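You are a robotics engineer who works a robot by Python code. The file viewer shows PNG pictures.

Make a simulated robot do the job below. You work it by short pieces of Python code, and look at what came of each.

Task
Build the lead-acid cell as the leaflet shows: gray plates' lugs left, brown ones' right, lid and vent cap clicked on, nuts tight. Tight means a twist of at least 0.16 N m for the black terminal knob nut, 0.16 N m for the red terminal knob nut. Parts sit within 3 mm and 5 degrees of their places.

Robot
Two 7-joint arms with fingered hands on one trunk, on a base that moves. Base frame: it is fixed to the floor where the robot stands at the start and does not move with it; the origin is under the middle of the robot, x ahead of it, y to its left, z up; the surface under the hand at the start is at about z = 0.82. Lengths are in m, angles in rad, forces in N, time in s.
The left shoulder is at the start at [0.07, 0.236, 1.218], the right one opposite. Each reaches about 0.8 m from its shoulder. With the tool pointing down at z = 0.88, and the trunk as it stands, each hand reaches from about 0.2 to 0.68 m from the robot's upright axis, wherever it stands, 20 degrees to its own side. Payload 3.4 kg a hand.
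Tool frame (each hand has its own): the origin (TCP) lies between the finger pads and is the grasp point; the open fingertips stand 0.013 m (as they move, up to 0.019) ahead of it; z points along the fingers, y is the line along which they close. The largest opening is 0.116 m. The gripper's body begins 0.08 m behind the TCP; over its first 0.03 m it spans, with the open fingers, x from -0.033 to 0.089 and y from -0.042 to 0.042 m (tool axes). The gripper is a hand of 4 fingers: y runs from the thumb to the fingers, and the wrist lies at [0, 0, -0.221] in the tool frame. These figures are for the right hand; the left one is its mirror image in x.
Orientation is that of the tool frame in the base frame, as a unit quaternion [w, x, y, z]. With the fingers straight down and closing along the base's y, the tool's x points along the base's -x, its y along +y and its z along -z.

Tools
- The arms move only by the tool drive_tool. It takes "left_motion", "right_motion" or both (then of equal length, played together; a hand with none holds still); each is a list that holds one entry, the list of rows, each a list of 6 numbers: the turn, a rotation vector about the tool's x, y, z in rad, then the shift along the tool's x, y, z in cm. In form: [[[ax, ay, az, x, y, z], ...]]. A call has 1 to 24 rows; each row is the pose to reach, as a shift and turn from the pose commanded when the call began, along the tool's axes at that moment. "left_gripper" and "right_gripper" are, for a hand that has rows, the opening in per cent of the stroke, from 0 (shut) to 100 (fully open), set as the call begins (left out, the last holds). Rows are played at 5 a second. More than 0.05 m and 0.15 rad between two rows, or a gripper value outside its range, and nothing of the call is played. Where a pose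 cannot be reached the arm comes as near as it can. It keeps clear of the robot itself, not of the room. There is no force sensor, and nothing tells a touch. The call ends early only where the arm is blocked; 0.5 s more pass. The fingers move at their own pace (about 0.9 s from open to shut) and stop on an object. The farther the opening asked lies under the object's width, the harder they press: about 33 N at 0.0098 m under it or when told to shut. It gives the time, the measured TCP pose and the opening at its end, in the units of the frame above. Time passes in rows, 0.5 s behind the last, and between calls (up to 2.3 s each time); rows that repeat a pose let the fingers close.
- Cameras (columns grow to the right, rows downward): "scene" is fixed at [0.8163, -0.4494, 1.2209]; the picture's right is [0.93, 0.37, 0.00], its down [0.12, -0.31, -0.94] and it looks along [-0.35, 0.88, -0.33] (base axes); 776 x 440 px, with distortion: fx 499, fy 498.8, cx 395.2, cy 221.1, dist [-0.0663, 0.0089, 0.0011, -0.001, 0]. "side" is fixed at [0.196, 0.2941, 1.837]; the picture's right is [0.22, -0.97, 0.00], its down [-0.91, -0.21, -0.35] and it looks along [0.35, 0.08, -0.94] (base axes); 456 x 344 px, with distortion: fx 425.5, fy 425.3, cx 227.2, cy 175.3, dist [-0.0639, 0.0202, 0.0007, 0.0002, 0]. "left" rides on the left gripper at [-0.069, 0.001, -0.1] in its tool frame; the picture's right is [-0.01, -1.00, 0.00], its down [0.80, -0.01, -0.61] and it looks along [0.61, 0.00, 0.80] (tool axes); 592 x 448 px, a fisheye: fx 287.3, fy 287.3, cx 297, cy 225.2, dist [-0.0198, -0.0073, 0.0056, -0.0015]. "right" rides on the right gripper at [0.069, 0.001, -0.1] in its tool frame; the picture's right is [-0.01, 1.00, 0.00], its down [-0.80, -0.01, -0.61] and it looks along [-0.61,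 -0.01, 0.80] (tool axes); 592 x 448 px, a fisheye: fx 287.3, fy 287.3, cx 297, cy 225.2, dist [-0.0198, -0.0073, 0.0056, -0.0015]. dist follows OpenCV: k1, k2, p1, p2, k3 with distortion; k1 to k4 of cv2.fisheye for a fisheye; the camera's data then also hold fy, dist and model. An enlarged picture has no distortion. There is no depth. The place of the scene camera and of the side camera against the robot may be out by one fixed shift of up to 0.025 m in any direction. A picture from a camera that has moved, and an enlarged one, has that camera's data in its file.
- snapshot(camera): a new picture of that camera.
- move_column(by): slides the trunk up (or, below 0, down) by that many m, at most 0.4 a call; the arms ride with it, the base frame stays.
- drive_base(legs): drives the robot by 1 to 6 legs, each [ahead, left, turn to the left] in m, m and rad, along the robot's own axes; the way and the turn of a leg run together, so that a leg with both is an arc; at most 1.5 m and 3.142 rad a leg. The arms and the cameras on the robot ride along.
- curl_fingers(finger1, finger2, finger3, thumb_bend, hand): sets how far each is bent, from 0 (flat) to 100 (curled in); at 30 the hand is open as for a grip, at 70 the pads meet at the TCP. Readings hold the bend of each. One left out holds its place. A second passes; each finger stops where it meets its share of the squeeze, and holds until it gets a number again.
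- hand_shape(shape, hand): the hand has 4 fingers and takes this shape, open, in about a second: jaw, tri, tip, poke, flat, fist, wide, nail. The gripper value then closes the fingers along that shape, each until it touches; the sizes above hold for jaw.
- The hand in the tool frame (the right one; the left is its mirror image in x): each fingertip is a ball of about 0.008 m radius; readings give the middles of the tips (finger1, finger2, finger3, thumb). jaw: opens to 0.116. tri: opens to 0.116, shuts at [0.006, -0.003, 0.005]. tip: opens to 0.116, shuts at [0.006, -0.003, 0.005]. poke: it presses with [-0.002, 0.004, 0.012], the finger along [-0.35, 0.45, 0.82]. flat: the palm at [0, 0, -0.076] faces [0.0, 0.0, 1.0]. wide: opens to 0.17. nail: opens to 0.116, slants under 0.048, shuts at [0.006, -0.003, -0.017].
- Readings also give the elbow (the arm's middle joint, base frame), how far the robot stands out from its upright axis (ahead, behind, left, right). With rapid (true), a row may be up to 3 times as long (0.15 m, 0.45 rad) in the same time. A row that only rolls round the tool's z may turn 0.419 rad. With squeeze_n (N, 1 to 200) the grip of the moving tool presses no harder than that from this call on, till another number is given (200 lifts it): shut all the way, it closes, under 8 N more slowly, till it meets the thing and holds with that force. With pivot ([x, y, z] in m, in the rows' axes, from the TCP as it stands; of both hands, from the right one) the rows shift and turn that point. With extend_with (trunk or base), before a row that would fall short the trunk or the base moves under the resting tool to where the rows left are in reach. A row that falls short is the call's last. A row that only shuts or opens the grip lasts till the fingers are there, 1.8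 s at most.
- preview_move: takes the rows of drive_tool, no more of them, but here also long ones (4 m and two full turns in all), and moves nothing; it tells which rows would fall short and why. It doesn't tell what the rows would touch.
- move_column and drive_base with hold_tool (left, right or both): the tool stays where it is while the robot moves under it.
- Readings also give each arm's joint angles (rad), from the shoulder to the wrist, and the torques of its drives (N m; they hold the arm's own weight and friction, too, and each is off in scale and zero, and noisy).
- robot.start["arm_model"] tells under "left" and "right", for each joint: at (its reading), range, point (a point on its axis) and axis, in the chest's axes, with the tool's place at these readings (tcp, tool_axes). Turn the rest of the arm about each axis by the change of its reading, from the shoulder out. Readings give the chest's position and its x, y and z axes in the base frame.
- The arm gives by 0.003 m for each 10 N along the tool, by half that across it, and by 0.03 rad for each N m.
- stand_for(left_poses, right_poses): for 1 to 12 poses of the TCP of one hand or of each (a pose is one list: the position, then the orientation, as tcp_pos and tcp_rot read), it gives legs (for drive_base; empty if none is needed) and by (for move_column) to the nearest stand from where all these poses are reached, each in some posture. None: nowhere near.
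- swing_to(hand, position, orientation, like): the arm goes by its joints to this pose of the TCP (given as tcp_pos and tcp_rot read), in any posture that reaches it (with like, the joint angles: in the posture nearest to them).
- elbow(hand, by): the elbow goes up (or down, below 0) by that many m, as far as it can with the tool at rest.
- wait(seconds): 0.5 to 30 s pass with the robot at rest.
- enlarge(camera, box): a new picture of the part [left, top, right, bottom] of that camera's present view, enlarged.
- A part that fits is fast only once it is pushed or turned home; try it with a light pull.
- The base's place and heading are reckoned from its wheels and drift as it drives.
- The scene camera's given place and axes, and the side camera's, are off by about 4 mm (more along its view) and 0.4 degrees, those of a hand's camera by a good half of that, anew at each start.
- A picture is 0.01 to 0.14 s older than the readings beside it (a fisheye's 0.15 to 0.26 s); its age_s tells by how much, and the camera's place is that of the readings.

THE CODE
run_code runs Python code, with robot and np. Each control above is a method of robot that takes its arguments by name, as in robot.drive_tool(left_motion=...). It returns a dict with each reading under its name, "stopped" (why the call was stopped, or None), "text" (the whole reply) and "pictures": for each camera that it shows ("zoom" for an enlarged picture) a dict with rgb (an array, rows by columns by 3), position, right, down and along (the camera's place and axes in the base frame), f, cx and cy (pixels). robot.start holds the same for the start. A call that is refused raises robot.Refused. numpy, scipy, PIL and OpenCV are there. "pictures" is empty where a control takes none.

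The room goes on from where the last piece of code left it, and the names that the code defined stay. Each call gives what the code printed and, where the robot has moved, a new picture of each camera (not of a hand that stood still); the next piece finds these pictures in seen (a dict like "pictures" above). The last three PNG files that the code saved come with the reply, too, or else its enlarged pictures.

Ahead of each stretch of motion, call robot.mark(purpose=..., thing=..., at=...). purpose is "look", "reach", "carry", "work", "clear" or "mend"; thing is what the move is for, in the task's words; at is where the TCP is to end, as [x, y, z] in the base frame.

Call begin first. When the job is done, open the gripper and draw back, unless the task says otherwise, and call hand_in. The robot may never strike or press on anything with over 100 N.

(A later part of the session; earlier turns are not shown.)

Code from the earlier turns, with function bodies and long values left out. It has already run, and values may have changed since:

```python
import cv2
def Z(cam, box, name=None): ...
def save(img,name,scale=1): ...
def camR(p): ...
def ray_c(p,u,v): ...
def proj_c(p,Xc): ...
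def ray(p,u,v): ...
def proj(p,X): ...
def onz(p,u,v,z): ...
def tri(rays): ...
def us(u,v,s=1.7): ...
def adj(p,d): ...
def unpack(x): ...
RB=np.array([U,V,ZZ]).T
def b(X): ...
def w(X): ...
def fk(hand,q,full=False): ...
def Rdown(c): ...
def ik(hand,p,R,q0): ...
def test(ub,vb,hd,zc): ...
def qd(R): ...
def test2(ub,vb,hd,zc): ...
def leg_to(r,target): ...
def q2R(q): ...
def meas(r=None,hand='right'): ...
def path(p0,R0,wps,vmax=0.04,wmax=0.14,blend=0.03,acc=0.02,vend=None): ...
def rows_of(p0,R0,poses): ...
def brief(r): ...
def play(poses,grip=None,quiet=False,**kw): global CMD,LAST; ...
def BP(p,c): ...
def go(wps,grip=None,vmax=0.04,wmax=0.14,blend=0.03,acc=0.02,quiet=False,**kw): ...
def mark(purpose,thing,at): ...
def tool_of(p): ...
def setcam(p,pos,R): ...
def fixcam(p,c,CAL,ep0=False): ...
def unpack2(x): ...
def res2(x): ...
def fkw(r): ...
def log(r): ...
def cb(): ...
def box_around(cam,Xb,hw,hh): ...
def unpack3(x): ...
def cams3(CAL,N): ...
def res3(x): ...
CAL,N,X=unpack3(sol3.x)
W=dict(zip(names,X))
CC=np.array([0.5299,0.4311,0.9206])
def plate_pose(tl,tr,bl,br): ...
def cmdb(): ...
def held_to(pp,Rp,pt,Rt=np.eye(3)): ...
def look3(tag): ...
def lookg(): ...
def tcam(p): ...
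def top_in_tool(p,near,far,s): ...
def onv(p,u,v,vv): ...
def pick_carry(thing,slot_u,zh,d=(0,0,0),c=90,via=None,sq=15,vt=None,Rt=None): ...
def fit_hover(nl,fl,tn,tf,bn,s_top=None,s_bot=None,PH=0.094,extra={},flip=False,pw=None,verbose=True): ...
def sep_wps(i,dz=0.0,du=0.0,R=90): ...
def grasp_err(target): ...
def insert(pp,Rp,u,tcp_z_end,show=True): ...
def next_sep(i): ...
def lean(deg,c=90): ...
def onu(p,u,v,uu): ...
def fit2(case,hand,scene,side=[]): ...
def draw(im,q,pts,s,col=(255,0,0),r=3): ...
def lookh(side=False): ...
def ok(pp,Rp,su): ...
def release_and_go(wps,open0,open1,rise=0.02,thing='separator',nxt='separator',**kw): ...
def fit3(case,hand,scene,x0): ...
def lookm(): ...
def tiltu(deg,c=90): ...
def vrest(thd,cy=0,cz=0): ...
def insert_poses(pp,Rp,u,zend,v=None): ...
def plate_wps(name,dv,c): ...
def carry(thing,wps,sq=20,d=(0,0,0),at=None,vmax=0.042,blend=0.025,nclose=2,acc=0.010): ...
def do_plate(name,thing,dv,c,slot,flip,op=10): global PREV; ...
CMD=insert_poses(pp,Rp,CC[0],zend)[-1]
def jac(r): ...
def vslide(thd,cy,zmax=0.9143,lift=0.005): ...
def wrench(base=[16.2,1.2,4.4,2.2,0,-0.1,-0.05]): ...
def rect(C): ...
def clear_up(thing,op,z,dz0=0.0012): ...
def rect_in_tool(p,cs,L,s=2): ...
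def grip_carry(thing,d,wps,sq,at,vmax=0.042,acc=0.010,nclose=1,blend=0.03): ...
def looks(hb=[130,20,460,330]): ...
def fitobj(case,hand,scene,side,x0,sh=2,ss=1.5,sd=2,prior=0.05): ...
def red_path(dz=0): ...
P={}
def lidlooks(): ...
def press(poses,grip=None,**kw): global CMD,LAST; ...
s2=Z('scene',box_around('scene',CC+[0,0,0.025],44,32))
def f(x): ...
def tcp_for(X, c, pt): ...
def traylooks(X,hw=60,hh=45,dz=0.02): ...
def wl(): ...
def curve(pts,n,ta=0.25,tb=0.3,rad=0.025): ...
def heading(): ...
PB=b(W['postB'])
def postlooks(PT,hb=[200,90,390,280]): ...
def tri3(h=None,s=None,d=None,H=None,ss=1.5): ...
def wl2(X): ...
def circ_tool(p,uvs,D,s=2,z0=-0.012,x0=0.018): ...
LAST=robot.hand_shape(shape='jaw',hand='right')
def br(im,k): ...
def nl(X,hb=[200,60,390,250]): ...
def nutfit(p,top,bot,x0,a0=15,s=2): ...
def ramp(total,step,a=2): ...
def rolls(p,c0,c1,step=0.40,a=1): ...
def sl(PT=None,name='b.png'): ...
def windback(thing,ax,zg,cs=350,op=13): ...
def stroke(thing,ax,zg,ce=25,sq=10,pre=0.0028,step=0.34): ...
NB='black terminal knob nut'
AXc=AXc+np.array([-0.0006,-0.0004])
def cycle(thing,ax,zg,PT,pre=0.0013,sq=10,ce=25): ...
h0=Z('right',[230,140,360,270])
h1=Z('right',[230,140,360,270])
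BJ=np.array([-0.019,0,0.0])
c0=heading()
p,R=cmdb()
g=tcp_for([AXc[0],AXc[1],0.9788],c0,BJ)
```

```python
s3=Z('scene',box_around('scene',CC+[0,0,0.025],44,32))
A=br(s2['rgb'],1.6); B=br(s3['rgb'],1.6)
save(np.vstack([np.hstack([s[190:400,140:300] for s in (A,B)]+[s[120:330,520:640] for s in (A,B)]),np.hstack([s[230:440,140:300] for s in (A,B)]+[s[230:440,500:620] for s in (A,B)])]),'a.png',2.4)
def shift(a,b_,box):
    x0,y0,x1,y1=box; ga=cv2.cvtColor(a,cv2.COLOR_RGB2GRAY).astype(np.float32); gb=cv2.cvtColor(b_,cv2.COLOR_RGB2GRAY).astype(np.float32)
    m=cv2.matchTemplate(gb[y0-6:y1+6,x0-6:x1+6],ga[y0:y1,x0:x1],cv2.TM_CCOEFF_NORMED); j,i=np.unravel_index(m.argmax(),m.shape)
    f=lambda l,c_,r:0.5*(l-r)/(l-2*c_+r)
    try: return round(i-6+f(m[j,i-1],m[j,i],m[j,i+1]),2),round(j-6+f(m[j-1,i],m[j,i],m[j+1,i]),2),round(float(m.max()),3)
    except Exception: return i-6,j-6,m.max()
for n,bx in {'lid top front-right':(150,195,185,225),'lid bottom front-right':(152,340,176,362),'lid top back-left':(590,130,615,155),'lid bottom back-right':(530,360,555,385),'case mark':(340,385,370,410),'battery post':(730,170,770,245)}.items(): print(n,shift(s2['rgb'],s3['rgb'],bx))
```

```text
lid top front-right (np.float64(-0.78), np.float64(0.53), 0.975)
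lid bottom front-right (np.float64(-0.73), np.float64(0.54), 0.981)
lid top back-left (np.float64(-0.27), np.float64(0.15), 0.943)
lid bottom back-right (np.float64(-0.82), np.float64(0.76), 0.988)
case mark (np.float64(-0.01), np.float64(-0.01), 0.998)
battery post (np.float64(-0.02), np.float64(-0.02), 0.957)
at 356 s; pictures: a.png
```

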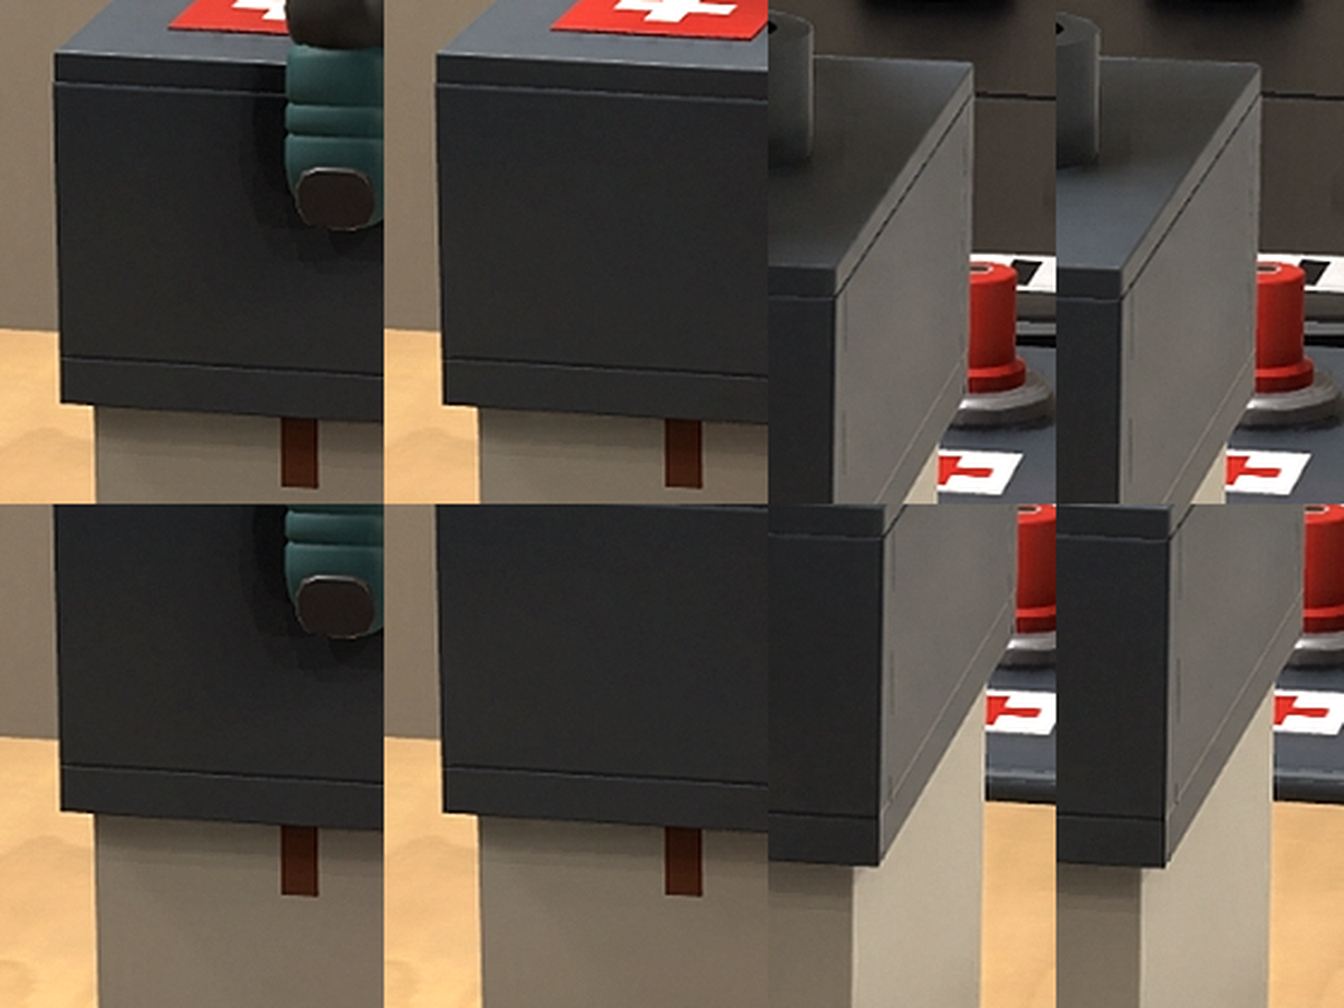

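```python
nt,res=circ_tool(P['h'],[(509,476),(630,473),(735,514),(790,590),(791,677),(737,752),(647,796),(538,799),(441,763),(379,694),(367,608),(412,524)],0.028,z0=0.0,x0=-0.019); print(nt,res)
c=tcam(P['h']); print('balls',onz(c,*us(205,592,2),0.0045),onz(c,*us(948,587,2),0.0045))
B0=np.array(LAST['right_joint torques'])
def twist_est(pt,base=None):
    """wrench on the nut from joint torques: force at tool point pt and a twist about the vertical (clockwise positive)"""
    base=B0 if base is None else base
    J=jac(LAST); p_,R_=meas(); r=(RB.T@R_)@np.array(pt)
    S=np.array([[0,-r[2],r[1]],[r[2],0,-r[0]],[-r[1],r[0],0]])
    M=np.zeros((6,4)); M[:3,:3]=np.eye(3); M[3:,:3]=S; M[5,3]=-1
    wv=1/np.array([0.5,0.5,0.4,0.4,0.1,0.12,0.05]); d=np.array(LAST['right_joint torques'])-base
    return np.linalg.lstsq((J.T@M)*wv[:,None],d*wv,rcond=None)[0]
```

```text
[-0.0187 -0.0003 -0.0015] [ 0.05 -0.04  0.16 -0.11 -0.16 -0.05  0.17  0.09  0.04 -0.16 -0.18  0.17]
balls [-0.019  -0.0253  0.0045] [-0.019   0.024   0.0045]
at 356 s; pictures: none, as the robot has not moved
```

```python
p,R=cmdb(); p=p+R@np.array([0.0003,0.0003,0.0006]); nt=np.array([-0.019,-0.0006,0.0]); AX=p+R@nt
def pinch_turn(thing,AX,nt,c1,step=0.12,pre=0,**kw):
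    c0=heading(); c0=c0 if c0>c1 else c0+360
    n=int(np.ceil(np.radians(c0-c1)/step)); cs=np.linspace(c0,c1,n+1)[1:]
    ps=[BP(tcp_for(AX,c0,nt),c0)]*pre+[BP(tcp_for(AX,c_,nt),c_) for c_ in cs]
    mark('work',thing,b(ps[-1][0])); press(ps,**kw)
    print(LAST['right_fingertips'],'F, twist',twist_est(nt))
hA=P['h']
pinch_turn(NB,AX,nt,125,pre=3,grip=0,squeeze_n=26)
P['h']=Z('right',[220,160,370,310]); save(br(P['h']['rgb'],1.8),'a.png',2); sl(PB)
```

```text
t 363.6 stop None tcp [0.5165 0.4793 0.9792] c 125.84 zax [-0.0045  0.0004 -1.    ] gap 0.0056 q [1.166, 0.658, -1.056, 1.492, 1.23, -1.785, 1.052] tq [16.72, 4.57, 3.49, 0.76, -1.01, -2.5, 0.31] elb [0.5251 0.1774 1.1474] chest z 1.2237
meas-cmd [-2.3867 -0.9093  1.    ] wrench [ 2.2147 -9.1136  2.3026 -0.3105 -0.5195 -0.4235]
[[0.0191, 0.0045, 0.0052], [-0.019, 0.0157, 0.0025], [-0.0187, -0.017, 0.0039], [0.018, -0.0043, 0.0034]] F, twist [  4.8416 -10.1189   2.6041   0.3631]
at 364 s; pictures: scene, right, side, a.png, b.png
```

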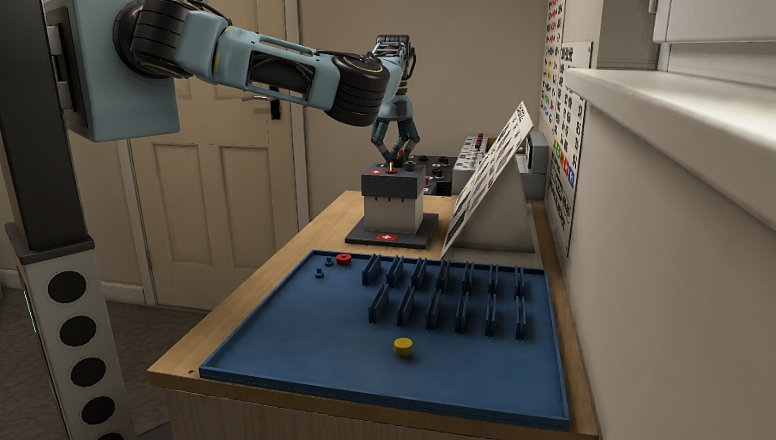

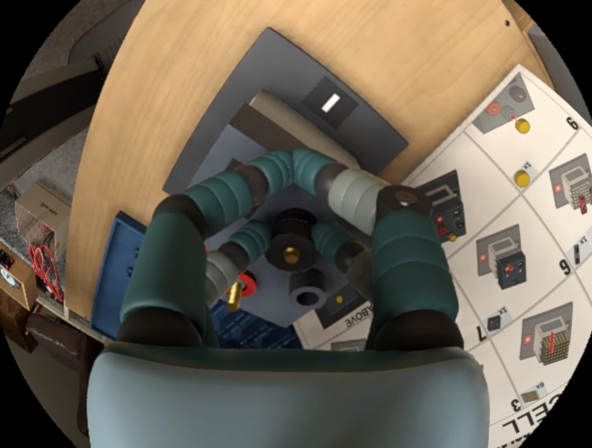

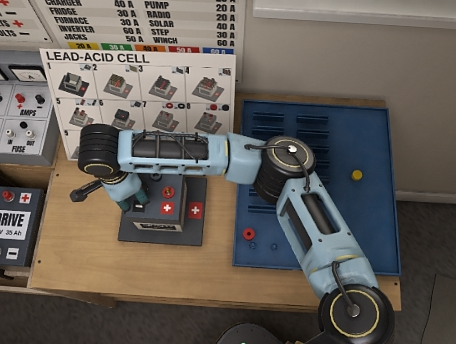

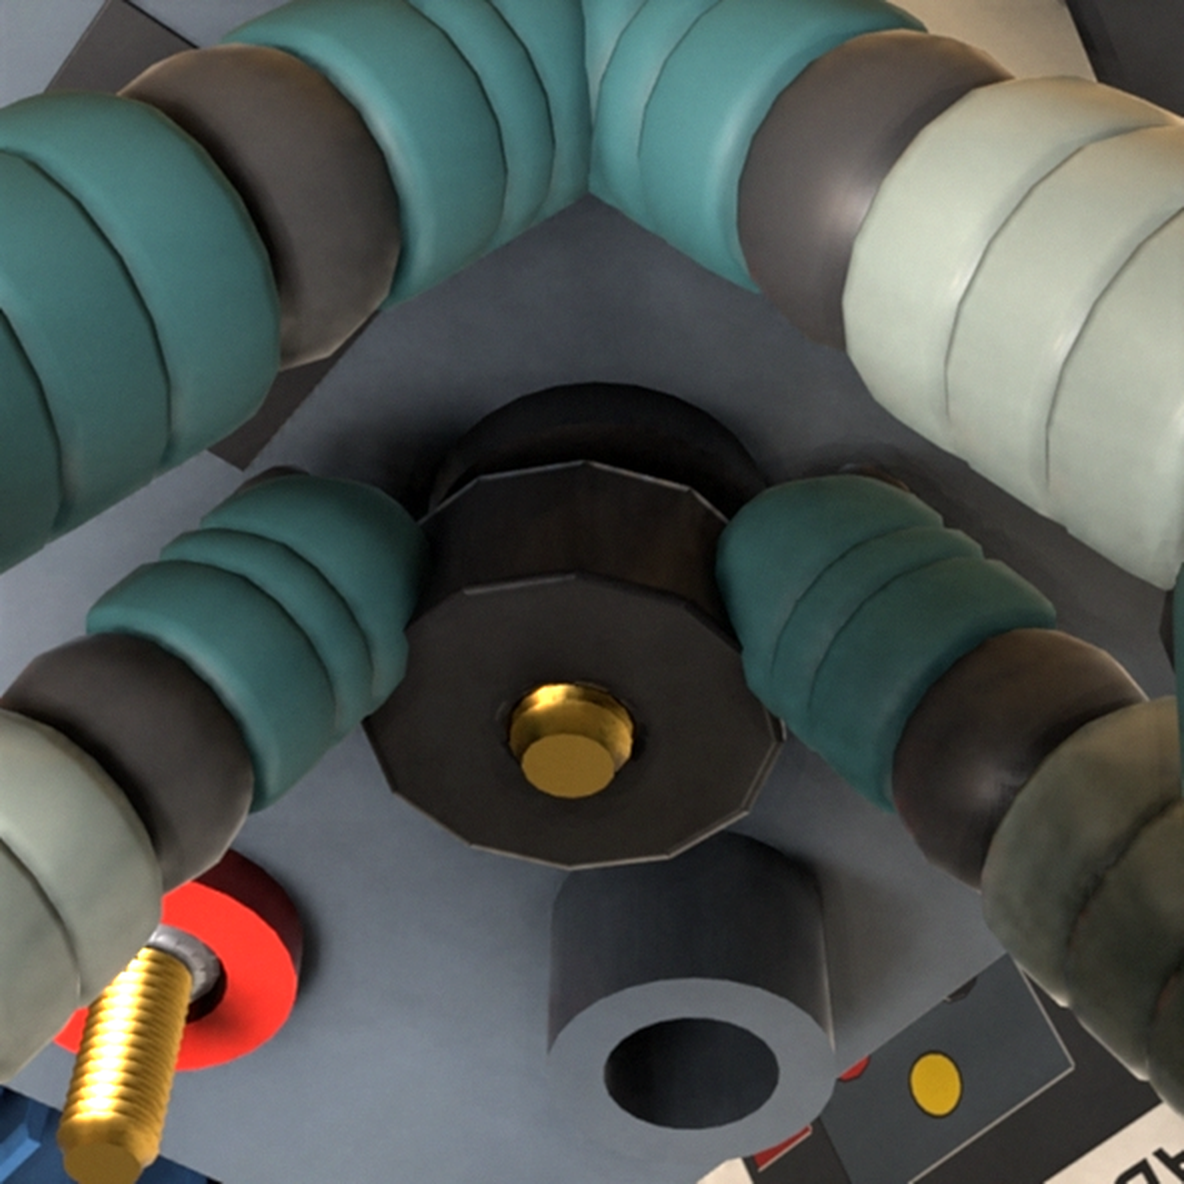

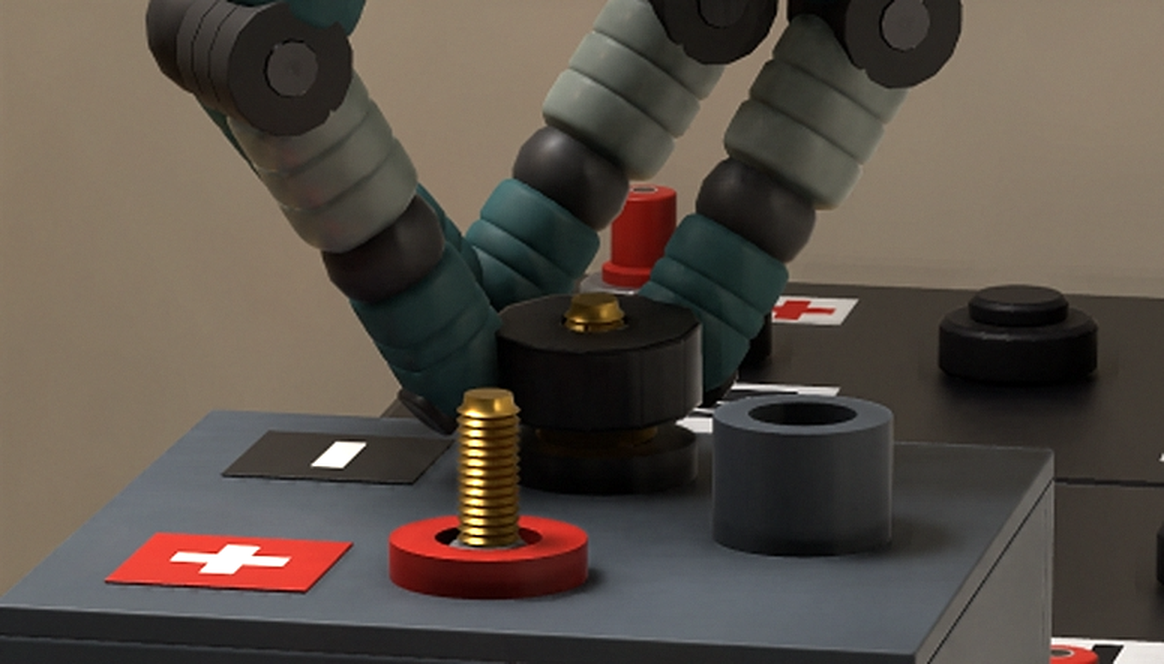

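```python
LAST=robot.wait(seconds=0.5); print(LAST['right_joint torques'],twist_est(nt))
p,R=cmdb()
mark('clear',NB,p+[0,0,0.03])
press([BP(p+[0,0,dz],R) for dz in (0.0005,0.004,0.014,0.026)],grip=26)
P['h']=Z('right',[200,110,390,300]); save(br(P['h']['rgb'],1.6),'a.png',2); sl(PB)
P['hd']=Z('side',box_around('side',PB+[0,-0.02,-0.004],30,24)); save(P['hd']['rgb'],'c.png',2)
```

```text
[16.35, 5.01, 3.32, 1.09, -1.35, -2.74, 0.26] [  6.1726 -10.9367   2.3276   0.3173]
t 366.1 stop None tcp [0.5203 0.4778 1.004 ] c 124.96 zax [-0.0038 -0.0023 -1.    ] gap 0.0289 q [1.206, 0.654, -1.033, 1.492, 1.251, -1.841, 1.07] tq [18.86, 0.87, 4.06, 2.8, 0.07, -0.22, -0.02] elb [0.5224 0.1777 1.1541] chest z 1.2223
meas-cmd [ 1.4129 -2.4498 -0.2   ] wrench [-1.6973 -3.0192  3.1867  0.1979 -0.6781  0.0301]
at 366 s; pictures: scene, right, side, a.png, b.png, c.png
```

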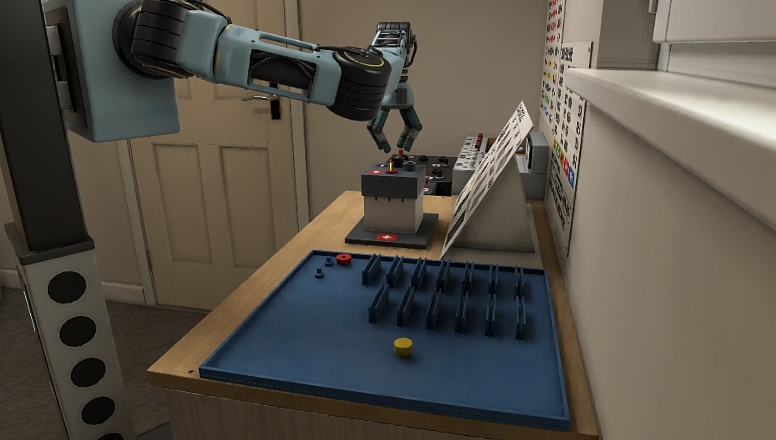

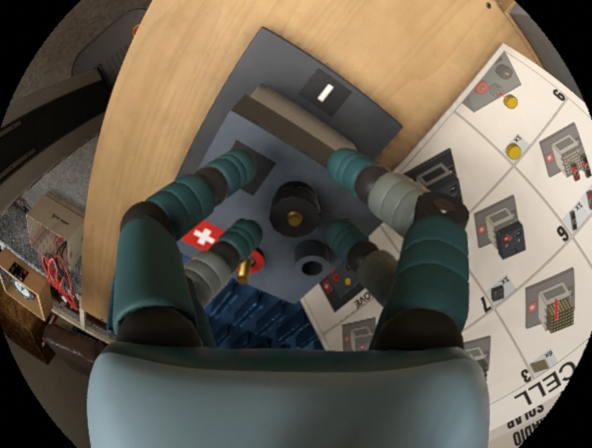

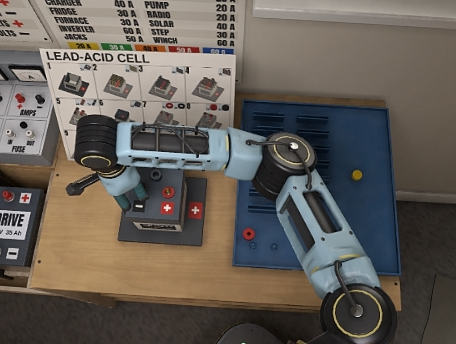

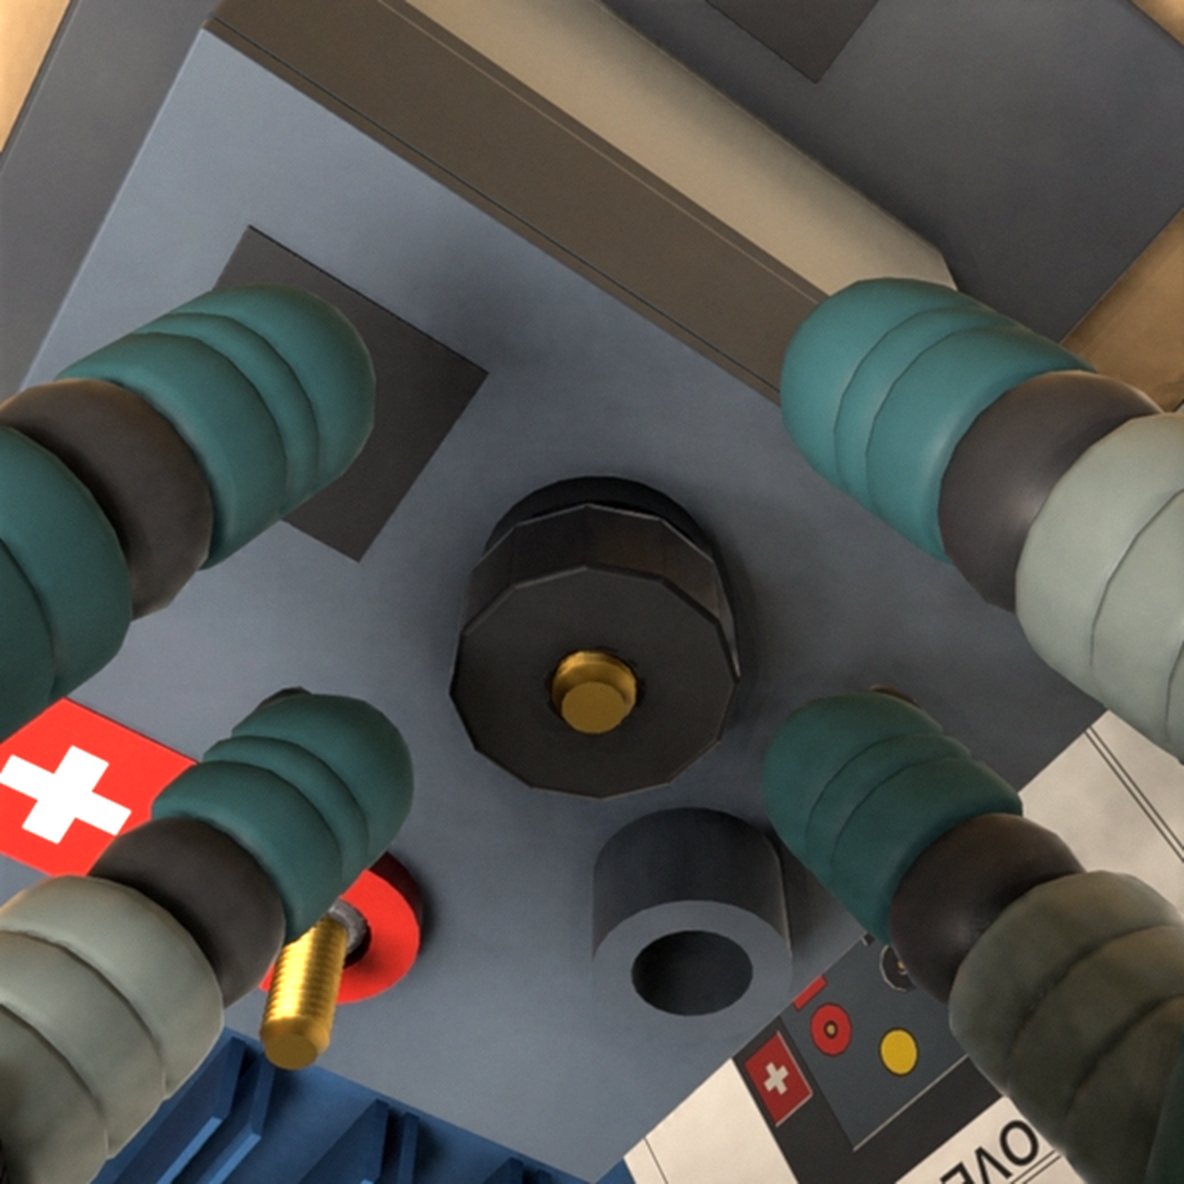

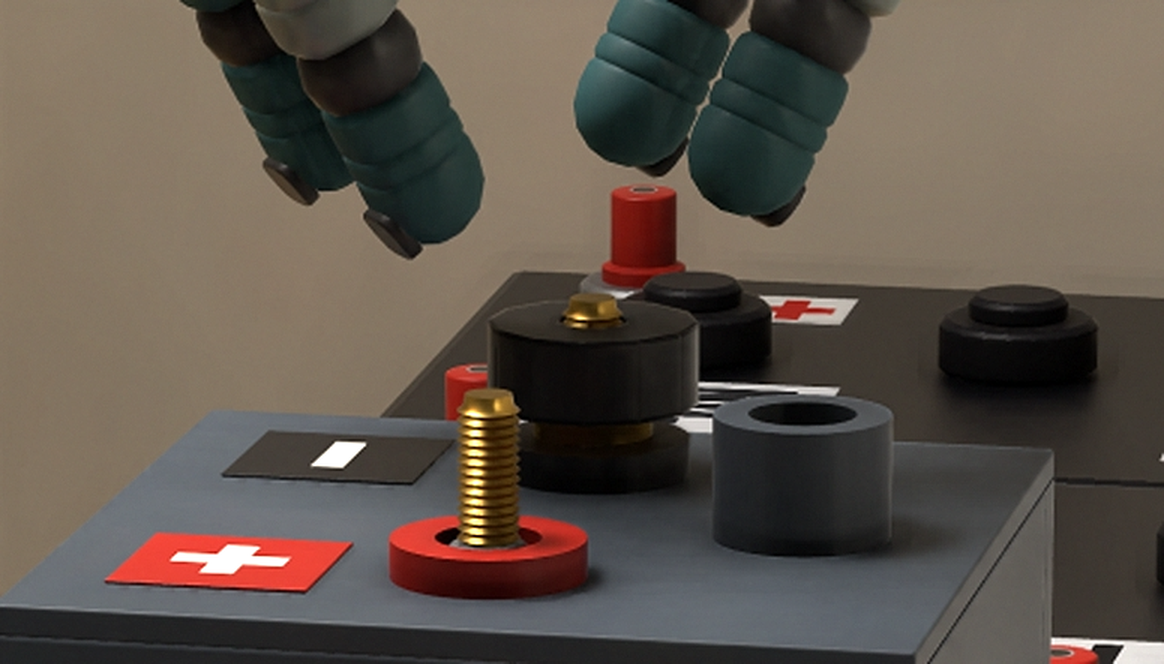

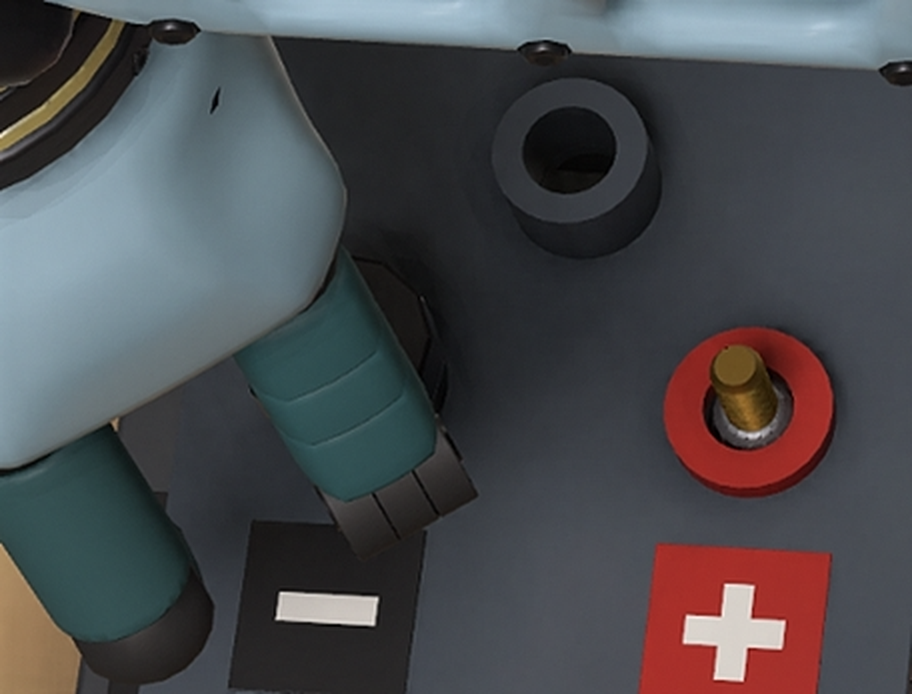

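```python
def rectify(p,centre_uv,z,half=0.016,n=560,s=2):
    H=fixcam(p,'R',CAL); C=b(onz(H,*us(*centre_uv,s),z))
    g=np.linspace(half,-half,n); U,V=np.meshgrid(g,g,indexing='ij')
    pts=np.stack([C[0]+U,C[1]+V,np.full_like(U,z)],-1).reshape(-1,3)@RB.T+w(np.zeros(3))
    uv=proj(H,pts).reshape(n,n,2).astype(np.float32)
    return cv2.remap(p['rgb'],uv[...,0],uv[...,1],cv2.INTER_CUBIC)
z2=Z('right',[265,180,325,240])
H=fixcam(z2,'R',CAL); C=onz(fixcam(P['h'],'R',CAL),*us(595,686,2),0.9803); uv=proj(H,C)[0]
A=rectify(hA,(580,643),0.9803); B=rectify(z2,(uv[0],uv[1]),0.9803,s=1)
g_=lambda im:np.clip((im/255.)**0.7*2.2*255,0,255).astype(np.uint8)
save(np.hstack([g_(A),g_(B)]),'a.png',1.2)
P['hs']=Z('scene',box_around('scene',b(W['rnut'])+[-0.01,-0.01,-0.004],32,20)); save(br(P['hs']['rgb'],1.8),'b.png',1.5)
P['hd']=Z('side',box_around('side',b(W['rnut'])+[-0.01,-0.02,0],26,22)); save(br(P['hd']['rgb'],1.4),'c.png',2)
```

```text
at 366 s; pictures: a.png, b.png, c.png
```

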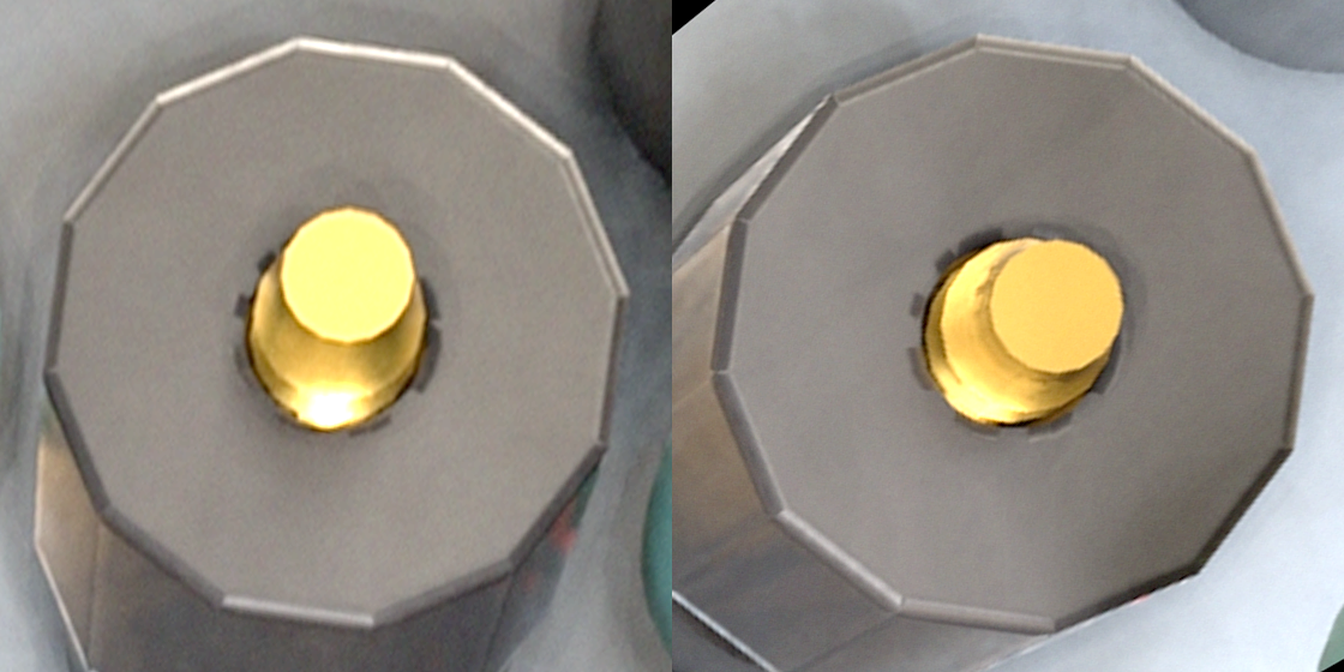

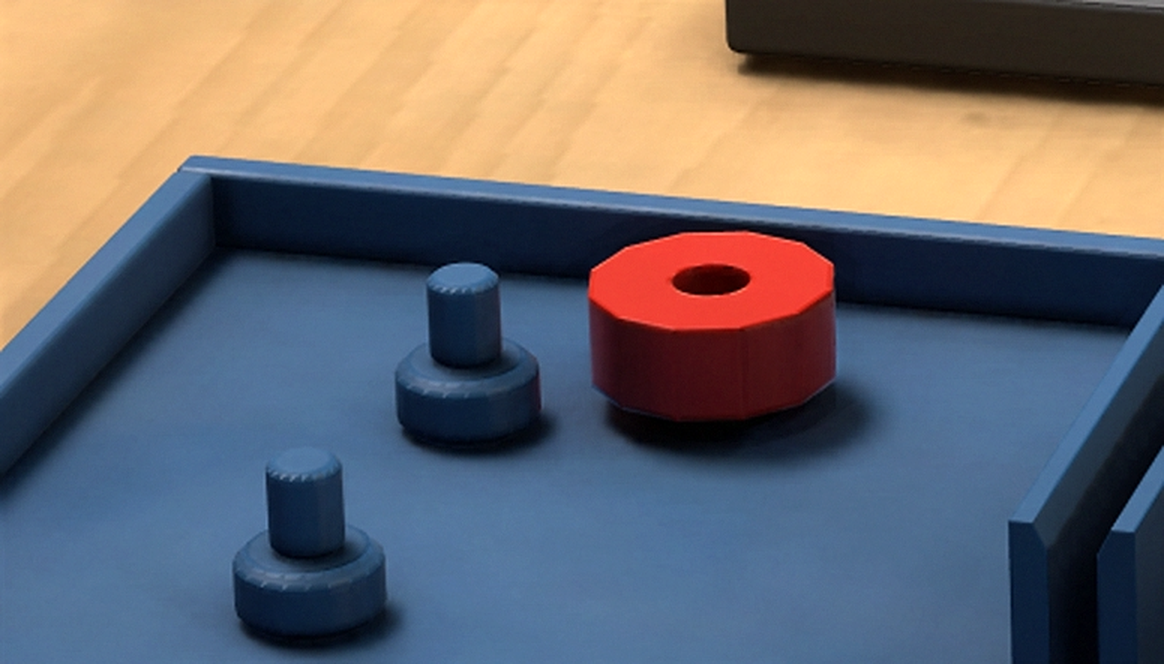

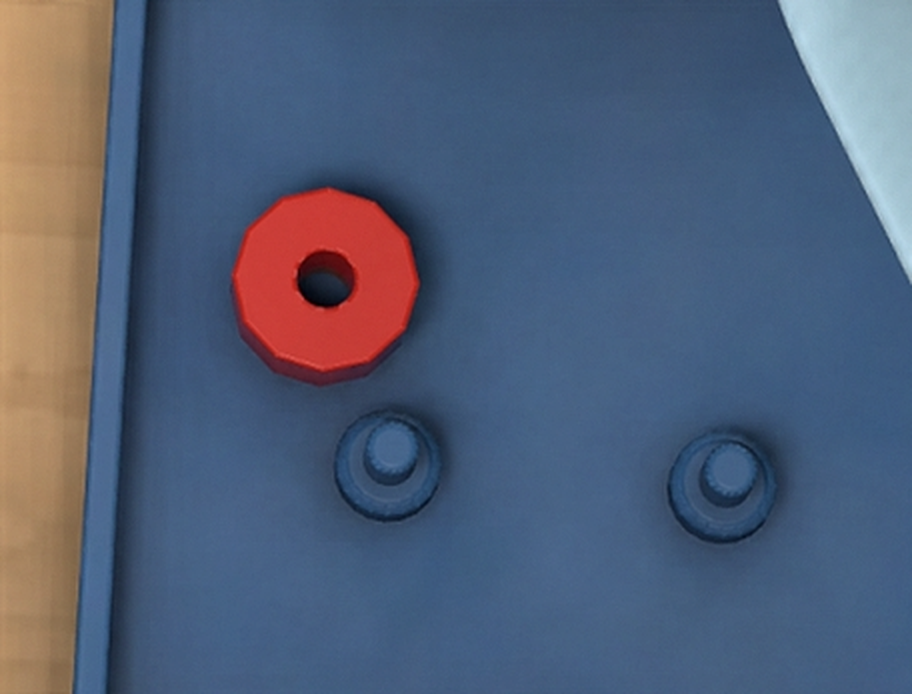

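```python
Dq=adj(P['hd'],CAL['D']); Sq=adj(P['hs'],CAL['S'])
rn=tri3(None,(711,280),(326,279)); print('red nut',rn)
cs=np.array([b(onz(Dq,*us(*uv,2),rn[2])) for uv in [(329,187),(375,201),(409,237),(419,283),(405,328),(369,362),(322,372),(276,358),(243,323),(233,276),(247,231),(282,198)]]); d=cs-cs.mean(0)
ang=np.degrees(np.arctan2(d[:,1],d[:,0])); print(cs.mean(0),np.round((ang+15)%30-15,1))
pg1=tri3(None,(463,274),(392,445)); pg2=tri3(None,(304,461),(731,468)); print('pegs',pg1,pg2)
print('rim inner',b(onz(Dq,*us(137,270,2),0.8356)))
W['rnut']=w(rn)
```

```text
red nut [0.4793 0.2227 0.8413]
[0.479  0.2227 0.8413] [0.6 1.2 0.8 1.4 1.4 0.1 0.3 1.  1.5 1.4 1.3 0.7]
pegs [0.4543 0.212  0.8443] [0.4541 0.162  0.8441]
rim inner [0.4799 0.2508 0.8356]
at 366 s; pictures: none, as the robot has not moved
```

```python
NR='red terminal knob nut'
g=tcp_for([rn[0],rn[1],0.8415],256,[-0.019,-0.0005,0])+[0.0,0.0035,0]; print(g)
p,R=cmdb()
X=curve([p,p+[-0.005,-0.03,0.012],[0.495,0.33,1.015],g+[0,0.012,0.09],g+[0,0,0.04],g],22,ta=0.25,tb=0.45,rad=0.02)
fr=np.r_[ramp(np.radians(256-heading()),0.148,1),np.ones(22)][:22]; th=heading()+(256-heading())*fr
ps=[BP(x,c_) for x,c_ in zip(X,th)]; print(np.round(np.c_[X,th],4))
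r=robot.preview_move(right_motion=[rows_of(*CMD,ps)]); print(r['text'].split('\n')[0])
```

```text
[0.4742 0.2079 0.8415]
[[  0.5185   0.478    1.0051 129.0938]
 [  0.5174   0.4712   1.0078 137.2812]
 [  0.5155   0.4598   1.0118 145.4688]
 [  0.5129   0.4435   1.0152 153.6562]
 [  0.5095   0.4219   1.0159 161.8438]
 [  0.5054   0.3958   1.0157 170.0312]
 [  0.5012   0.3692   1.0154 178.2188]
 [  0.497    0.3428   1.0146 186.4062]
 [  0.4929   0.3189   1.0062 194.5938]
 [  0.4889   0.2975   0.9904 202.7812]
 [  0.4848   0.2763   0.9743 210.9688]
 [  0.4808   0.2551   0.9582 219.1562]
 [  0.477    0.2347   0.9427 227.3438]
 [  0.4747   0.2208   0.926  235.5312]
 [  0.4742   0.2141   0.9074 243.7188]
 [  0.4742   0.2104   0.8901 251.9062]
 [  0.4742   0.2086   0.8754 256.    ]
 [  0.4742   0.208    0.8632 256.    ]
 [  0.4742   0.2079   0.8537 256.    ]
 [  0.4742   0.2079   0.8469 256.    ]
 [  0.4742   0.2079   0.8428 256.    ]
 [  0.4742   0.2079   0.8415 256.    ]]
every row is in reach
at 366 s; pictures: scene, side
```

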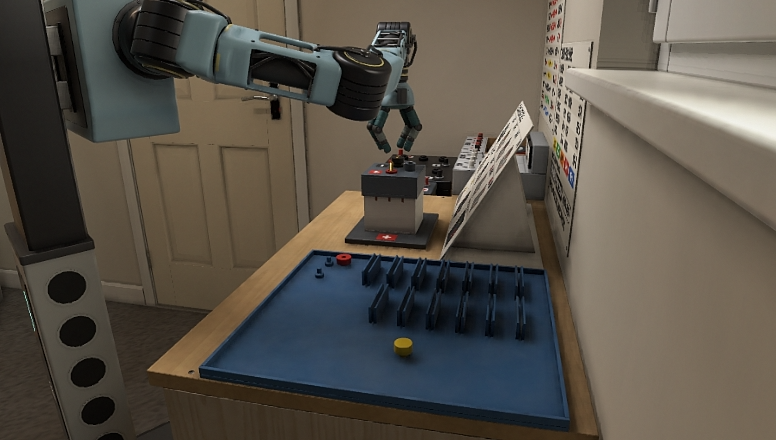

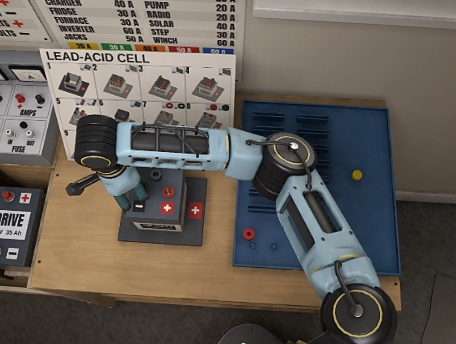

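```python
mark('reach',NR,g)
play(ps,grip=30); print(LAST['right_fingertips'])
nl(rn,[200,130,390,320])
```

```text
t 370.9 stop None tcp [0.4742 0.2051 0.8416] c -104.17 zax [-0.0055  0.0012 -1.    ] gap 0.0336 q [0.569, 1.592, -1.215, 2.325, 1.112, -1.098, -1.086] tq [5.13, 5.62, 2.69, 2.65, 0.06, -0.04, -0.07] elb [ 0.517  -0.0627  1.2119] chest z 1.2228
[[0.0196, 0.0264, 0.0055], [-0.0188, 0.0249, 0.0052], [-0.0189, -0.0254, 0.0052], [0.0182, -0.0252, 0.005]]
cam tool [0.4727 0.2046 0.8414] minus cmd [-0.0015 -0.0033 -0.0001]
at 371 s; pictures: scene, right, side, a.png, b.png
```

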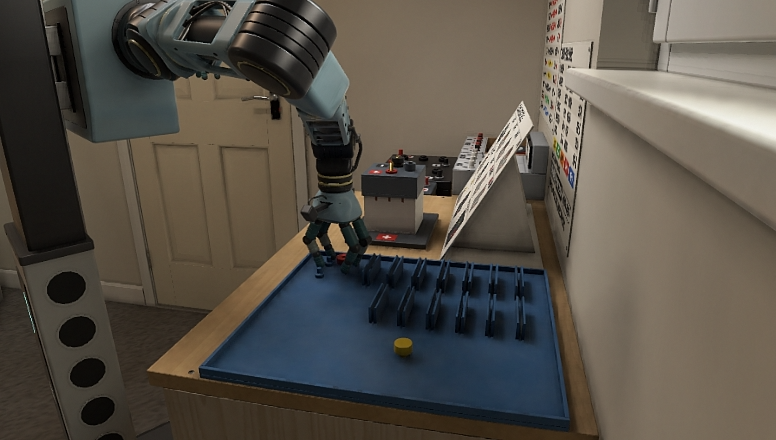

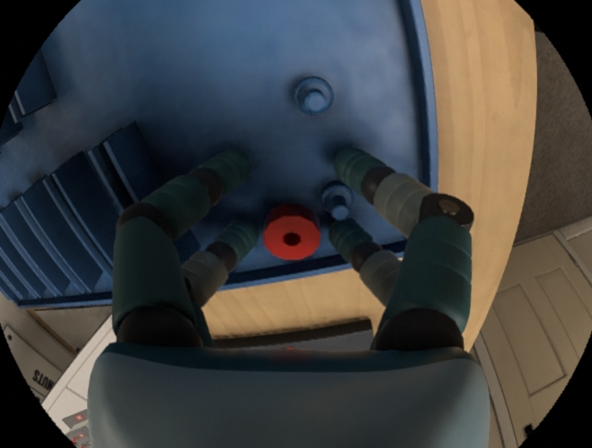

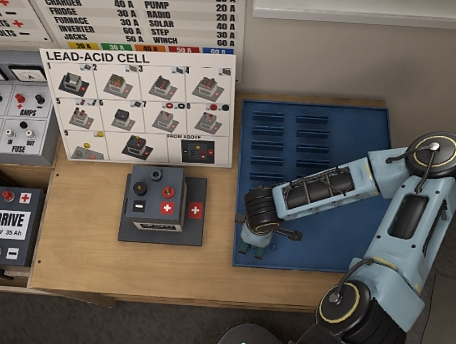

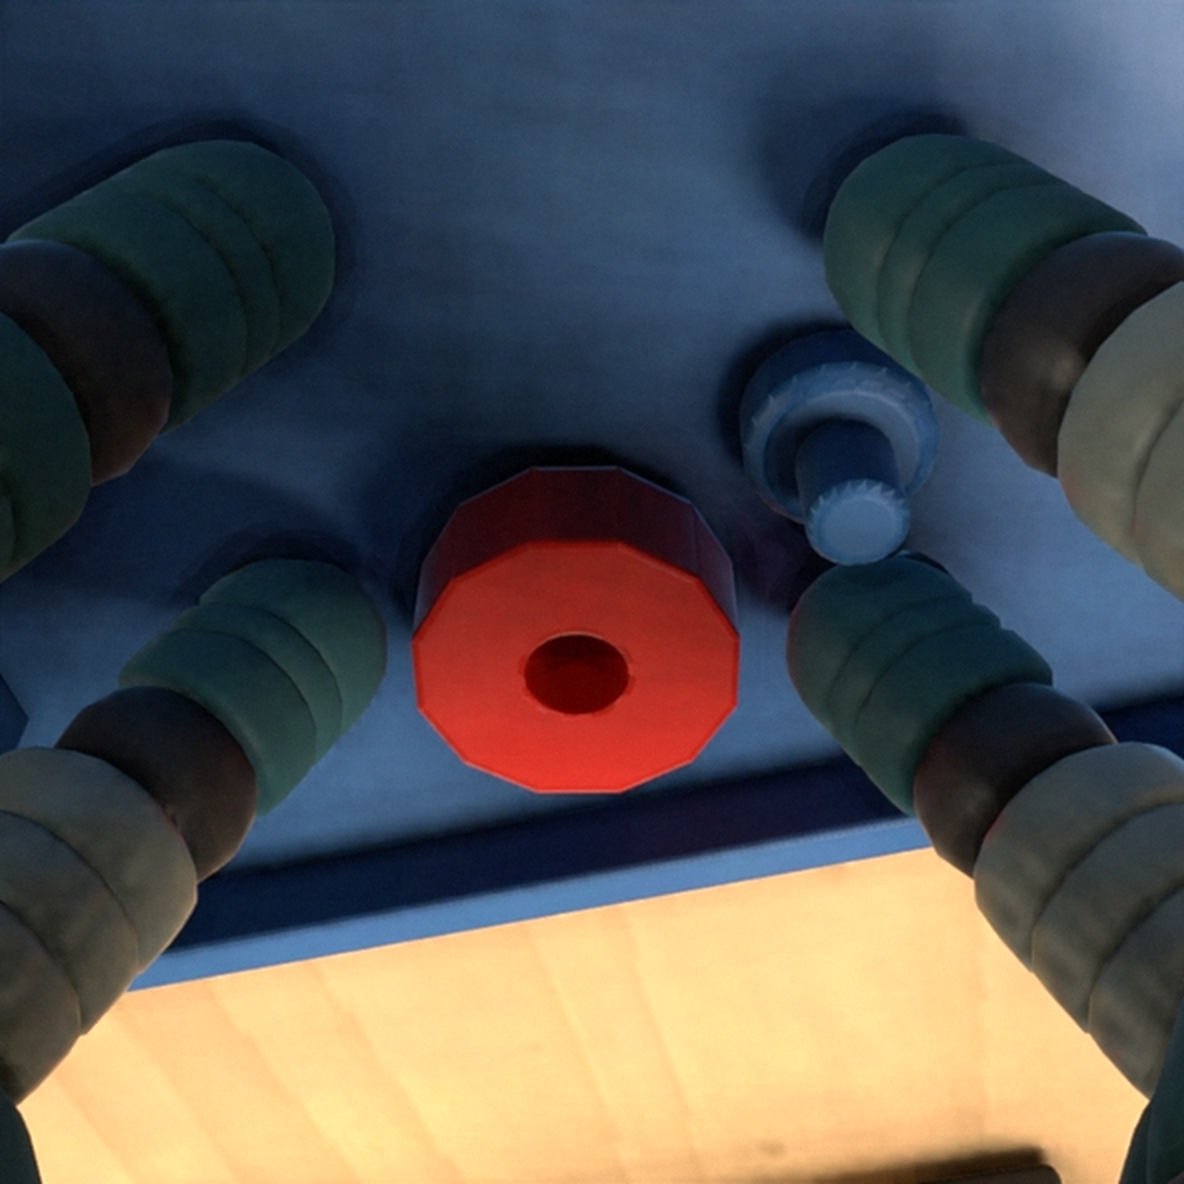

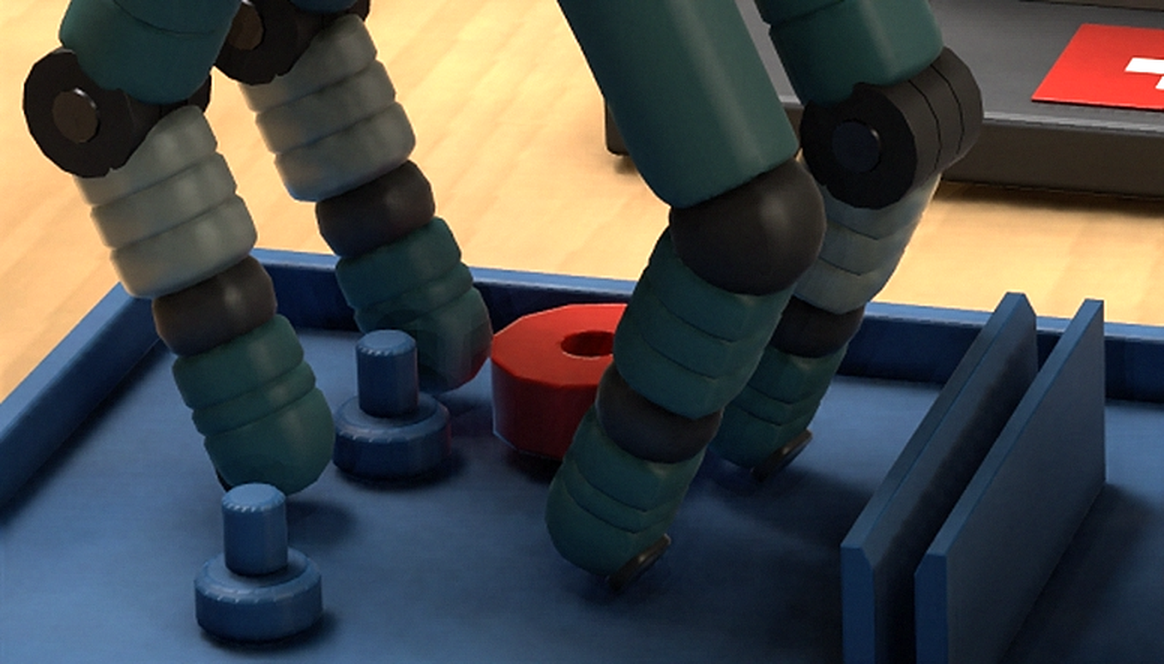

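```python
nt,res=circ_tool(P['h'],[(529,540),(622,540),(700,577),(741,637),(738,705),(696,761),(620,794),(536,794),(463,762),(416,706),(412,638),(451,579)],0.028,z0=0.0,x0=-0.019); print(nt,res)
c=tcam(P['h']); bl=[onz(c,*us(*uv,2),0.0048) for uv in [(303,645),(871,641)]]; print('balls',bl)
dx=nt[0]-np.mean(bl,0)[0]; dy=nt[1]-np.mean(bl,0)[1]; print(dx,dy)
assert abs(dx)<0.002 and abs(dy)<0.002 and -0.002<nt[2]<0.002
p,R=cmdb(); p=p+R@np.array([0.7*dx,0.7*dy,0])
mark('carry',NR,[0.548,0.397,0.985])
play([BP(p,R)]*3+[BP(p+[0,0,dz],R) for dz in (0.004,0.013)],grip=0,squeeze_n=14)
print(LAST['right_fingertips'])
nl(rn+[0,0,0.008],[200,130,390,320])
```

```text
[-0.0166 -0.0008 -0.0013] [ 0.1   0.11  0.03 -0.09 -0.16  0.02  0.09  0.12 -0.05 -0.04 -0.09 -0.06]
balls [array([-0.0181, -0.0245,  0.0048]), array([-0.018 ,  0.0244,  0.0048])]
0.0015245965900277172 -0.0007274947176388328
t 372.7 stop None tcp [0.4741 0.2042 0.8553] c -104.17 zax [-0.0055  0.0012 -1.    ] gap 0.0036 q [0.583, 1.63, -1.196, 2.358, 1.148, -1.112, -1.093] tq [6.19, 5.16, 2.9, 2.87, 0.12, -0.28, -0.08] elb [ 0.5107 -0.0634  1.2219] chest z 1.2228
[[0.0197, 0.0083, 0.0051], [-0.02, 0.0213, 0.0038], [-0.0188, -0.0176, 0.0043], [0.0188, -0.0048, 0.0052]]
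cam tool [0.4743 0.2025 0.8554] minus cmd [-0.0001 -0.0043  0.0009]
at 373 s; pictures: scene, right, side, a.png, b.png
```

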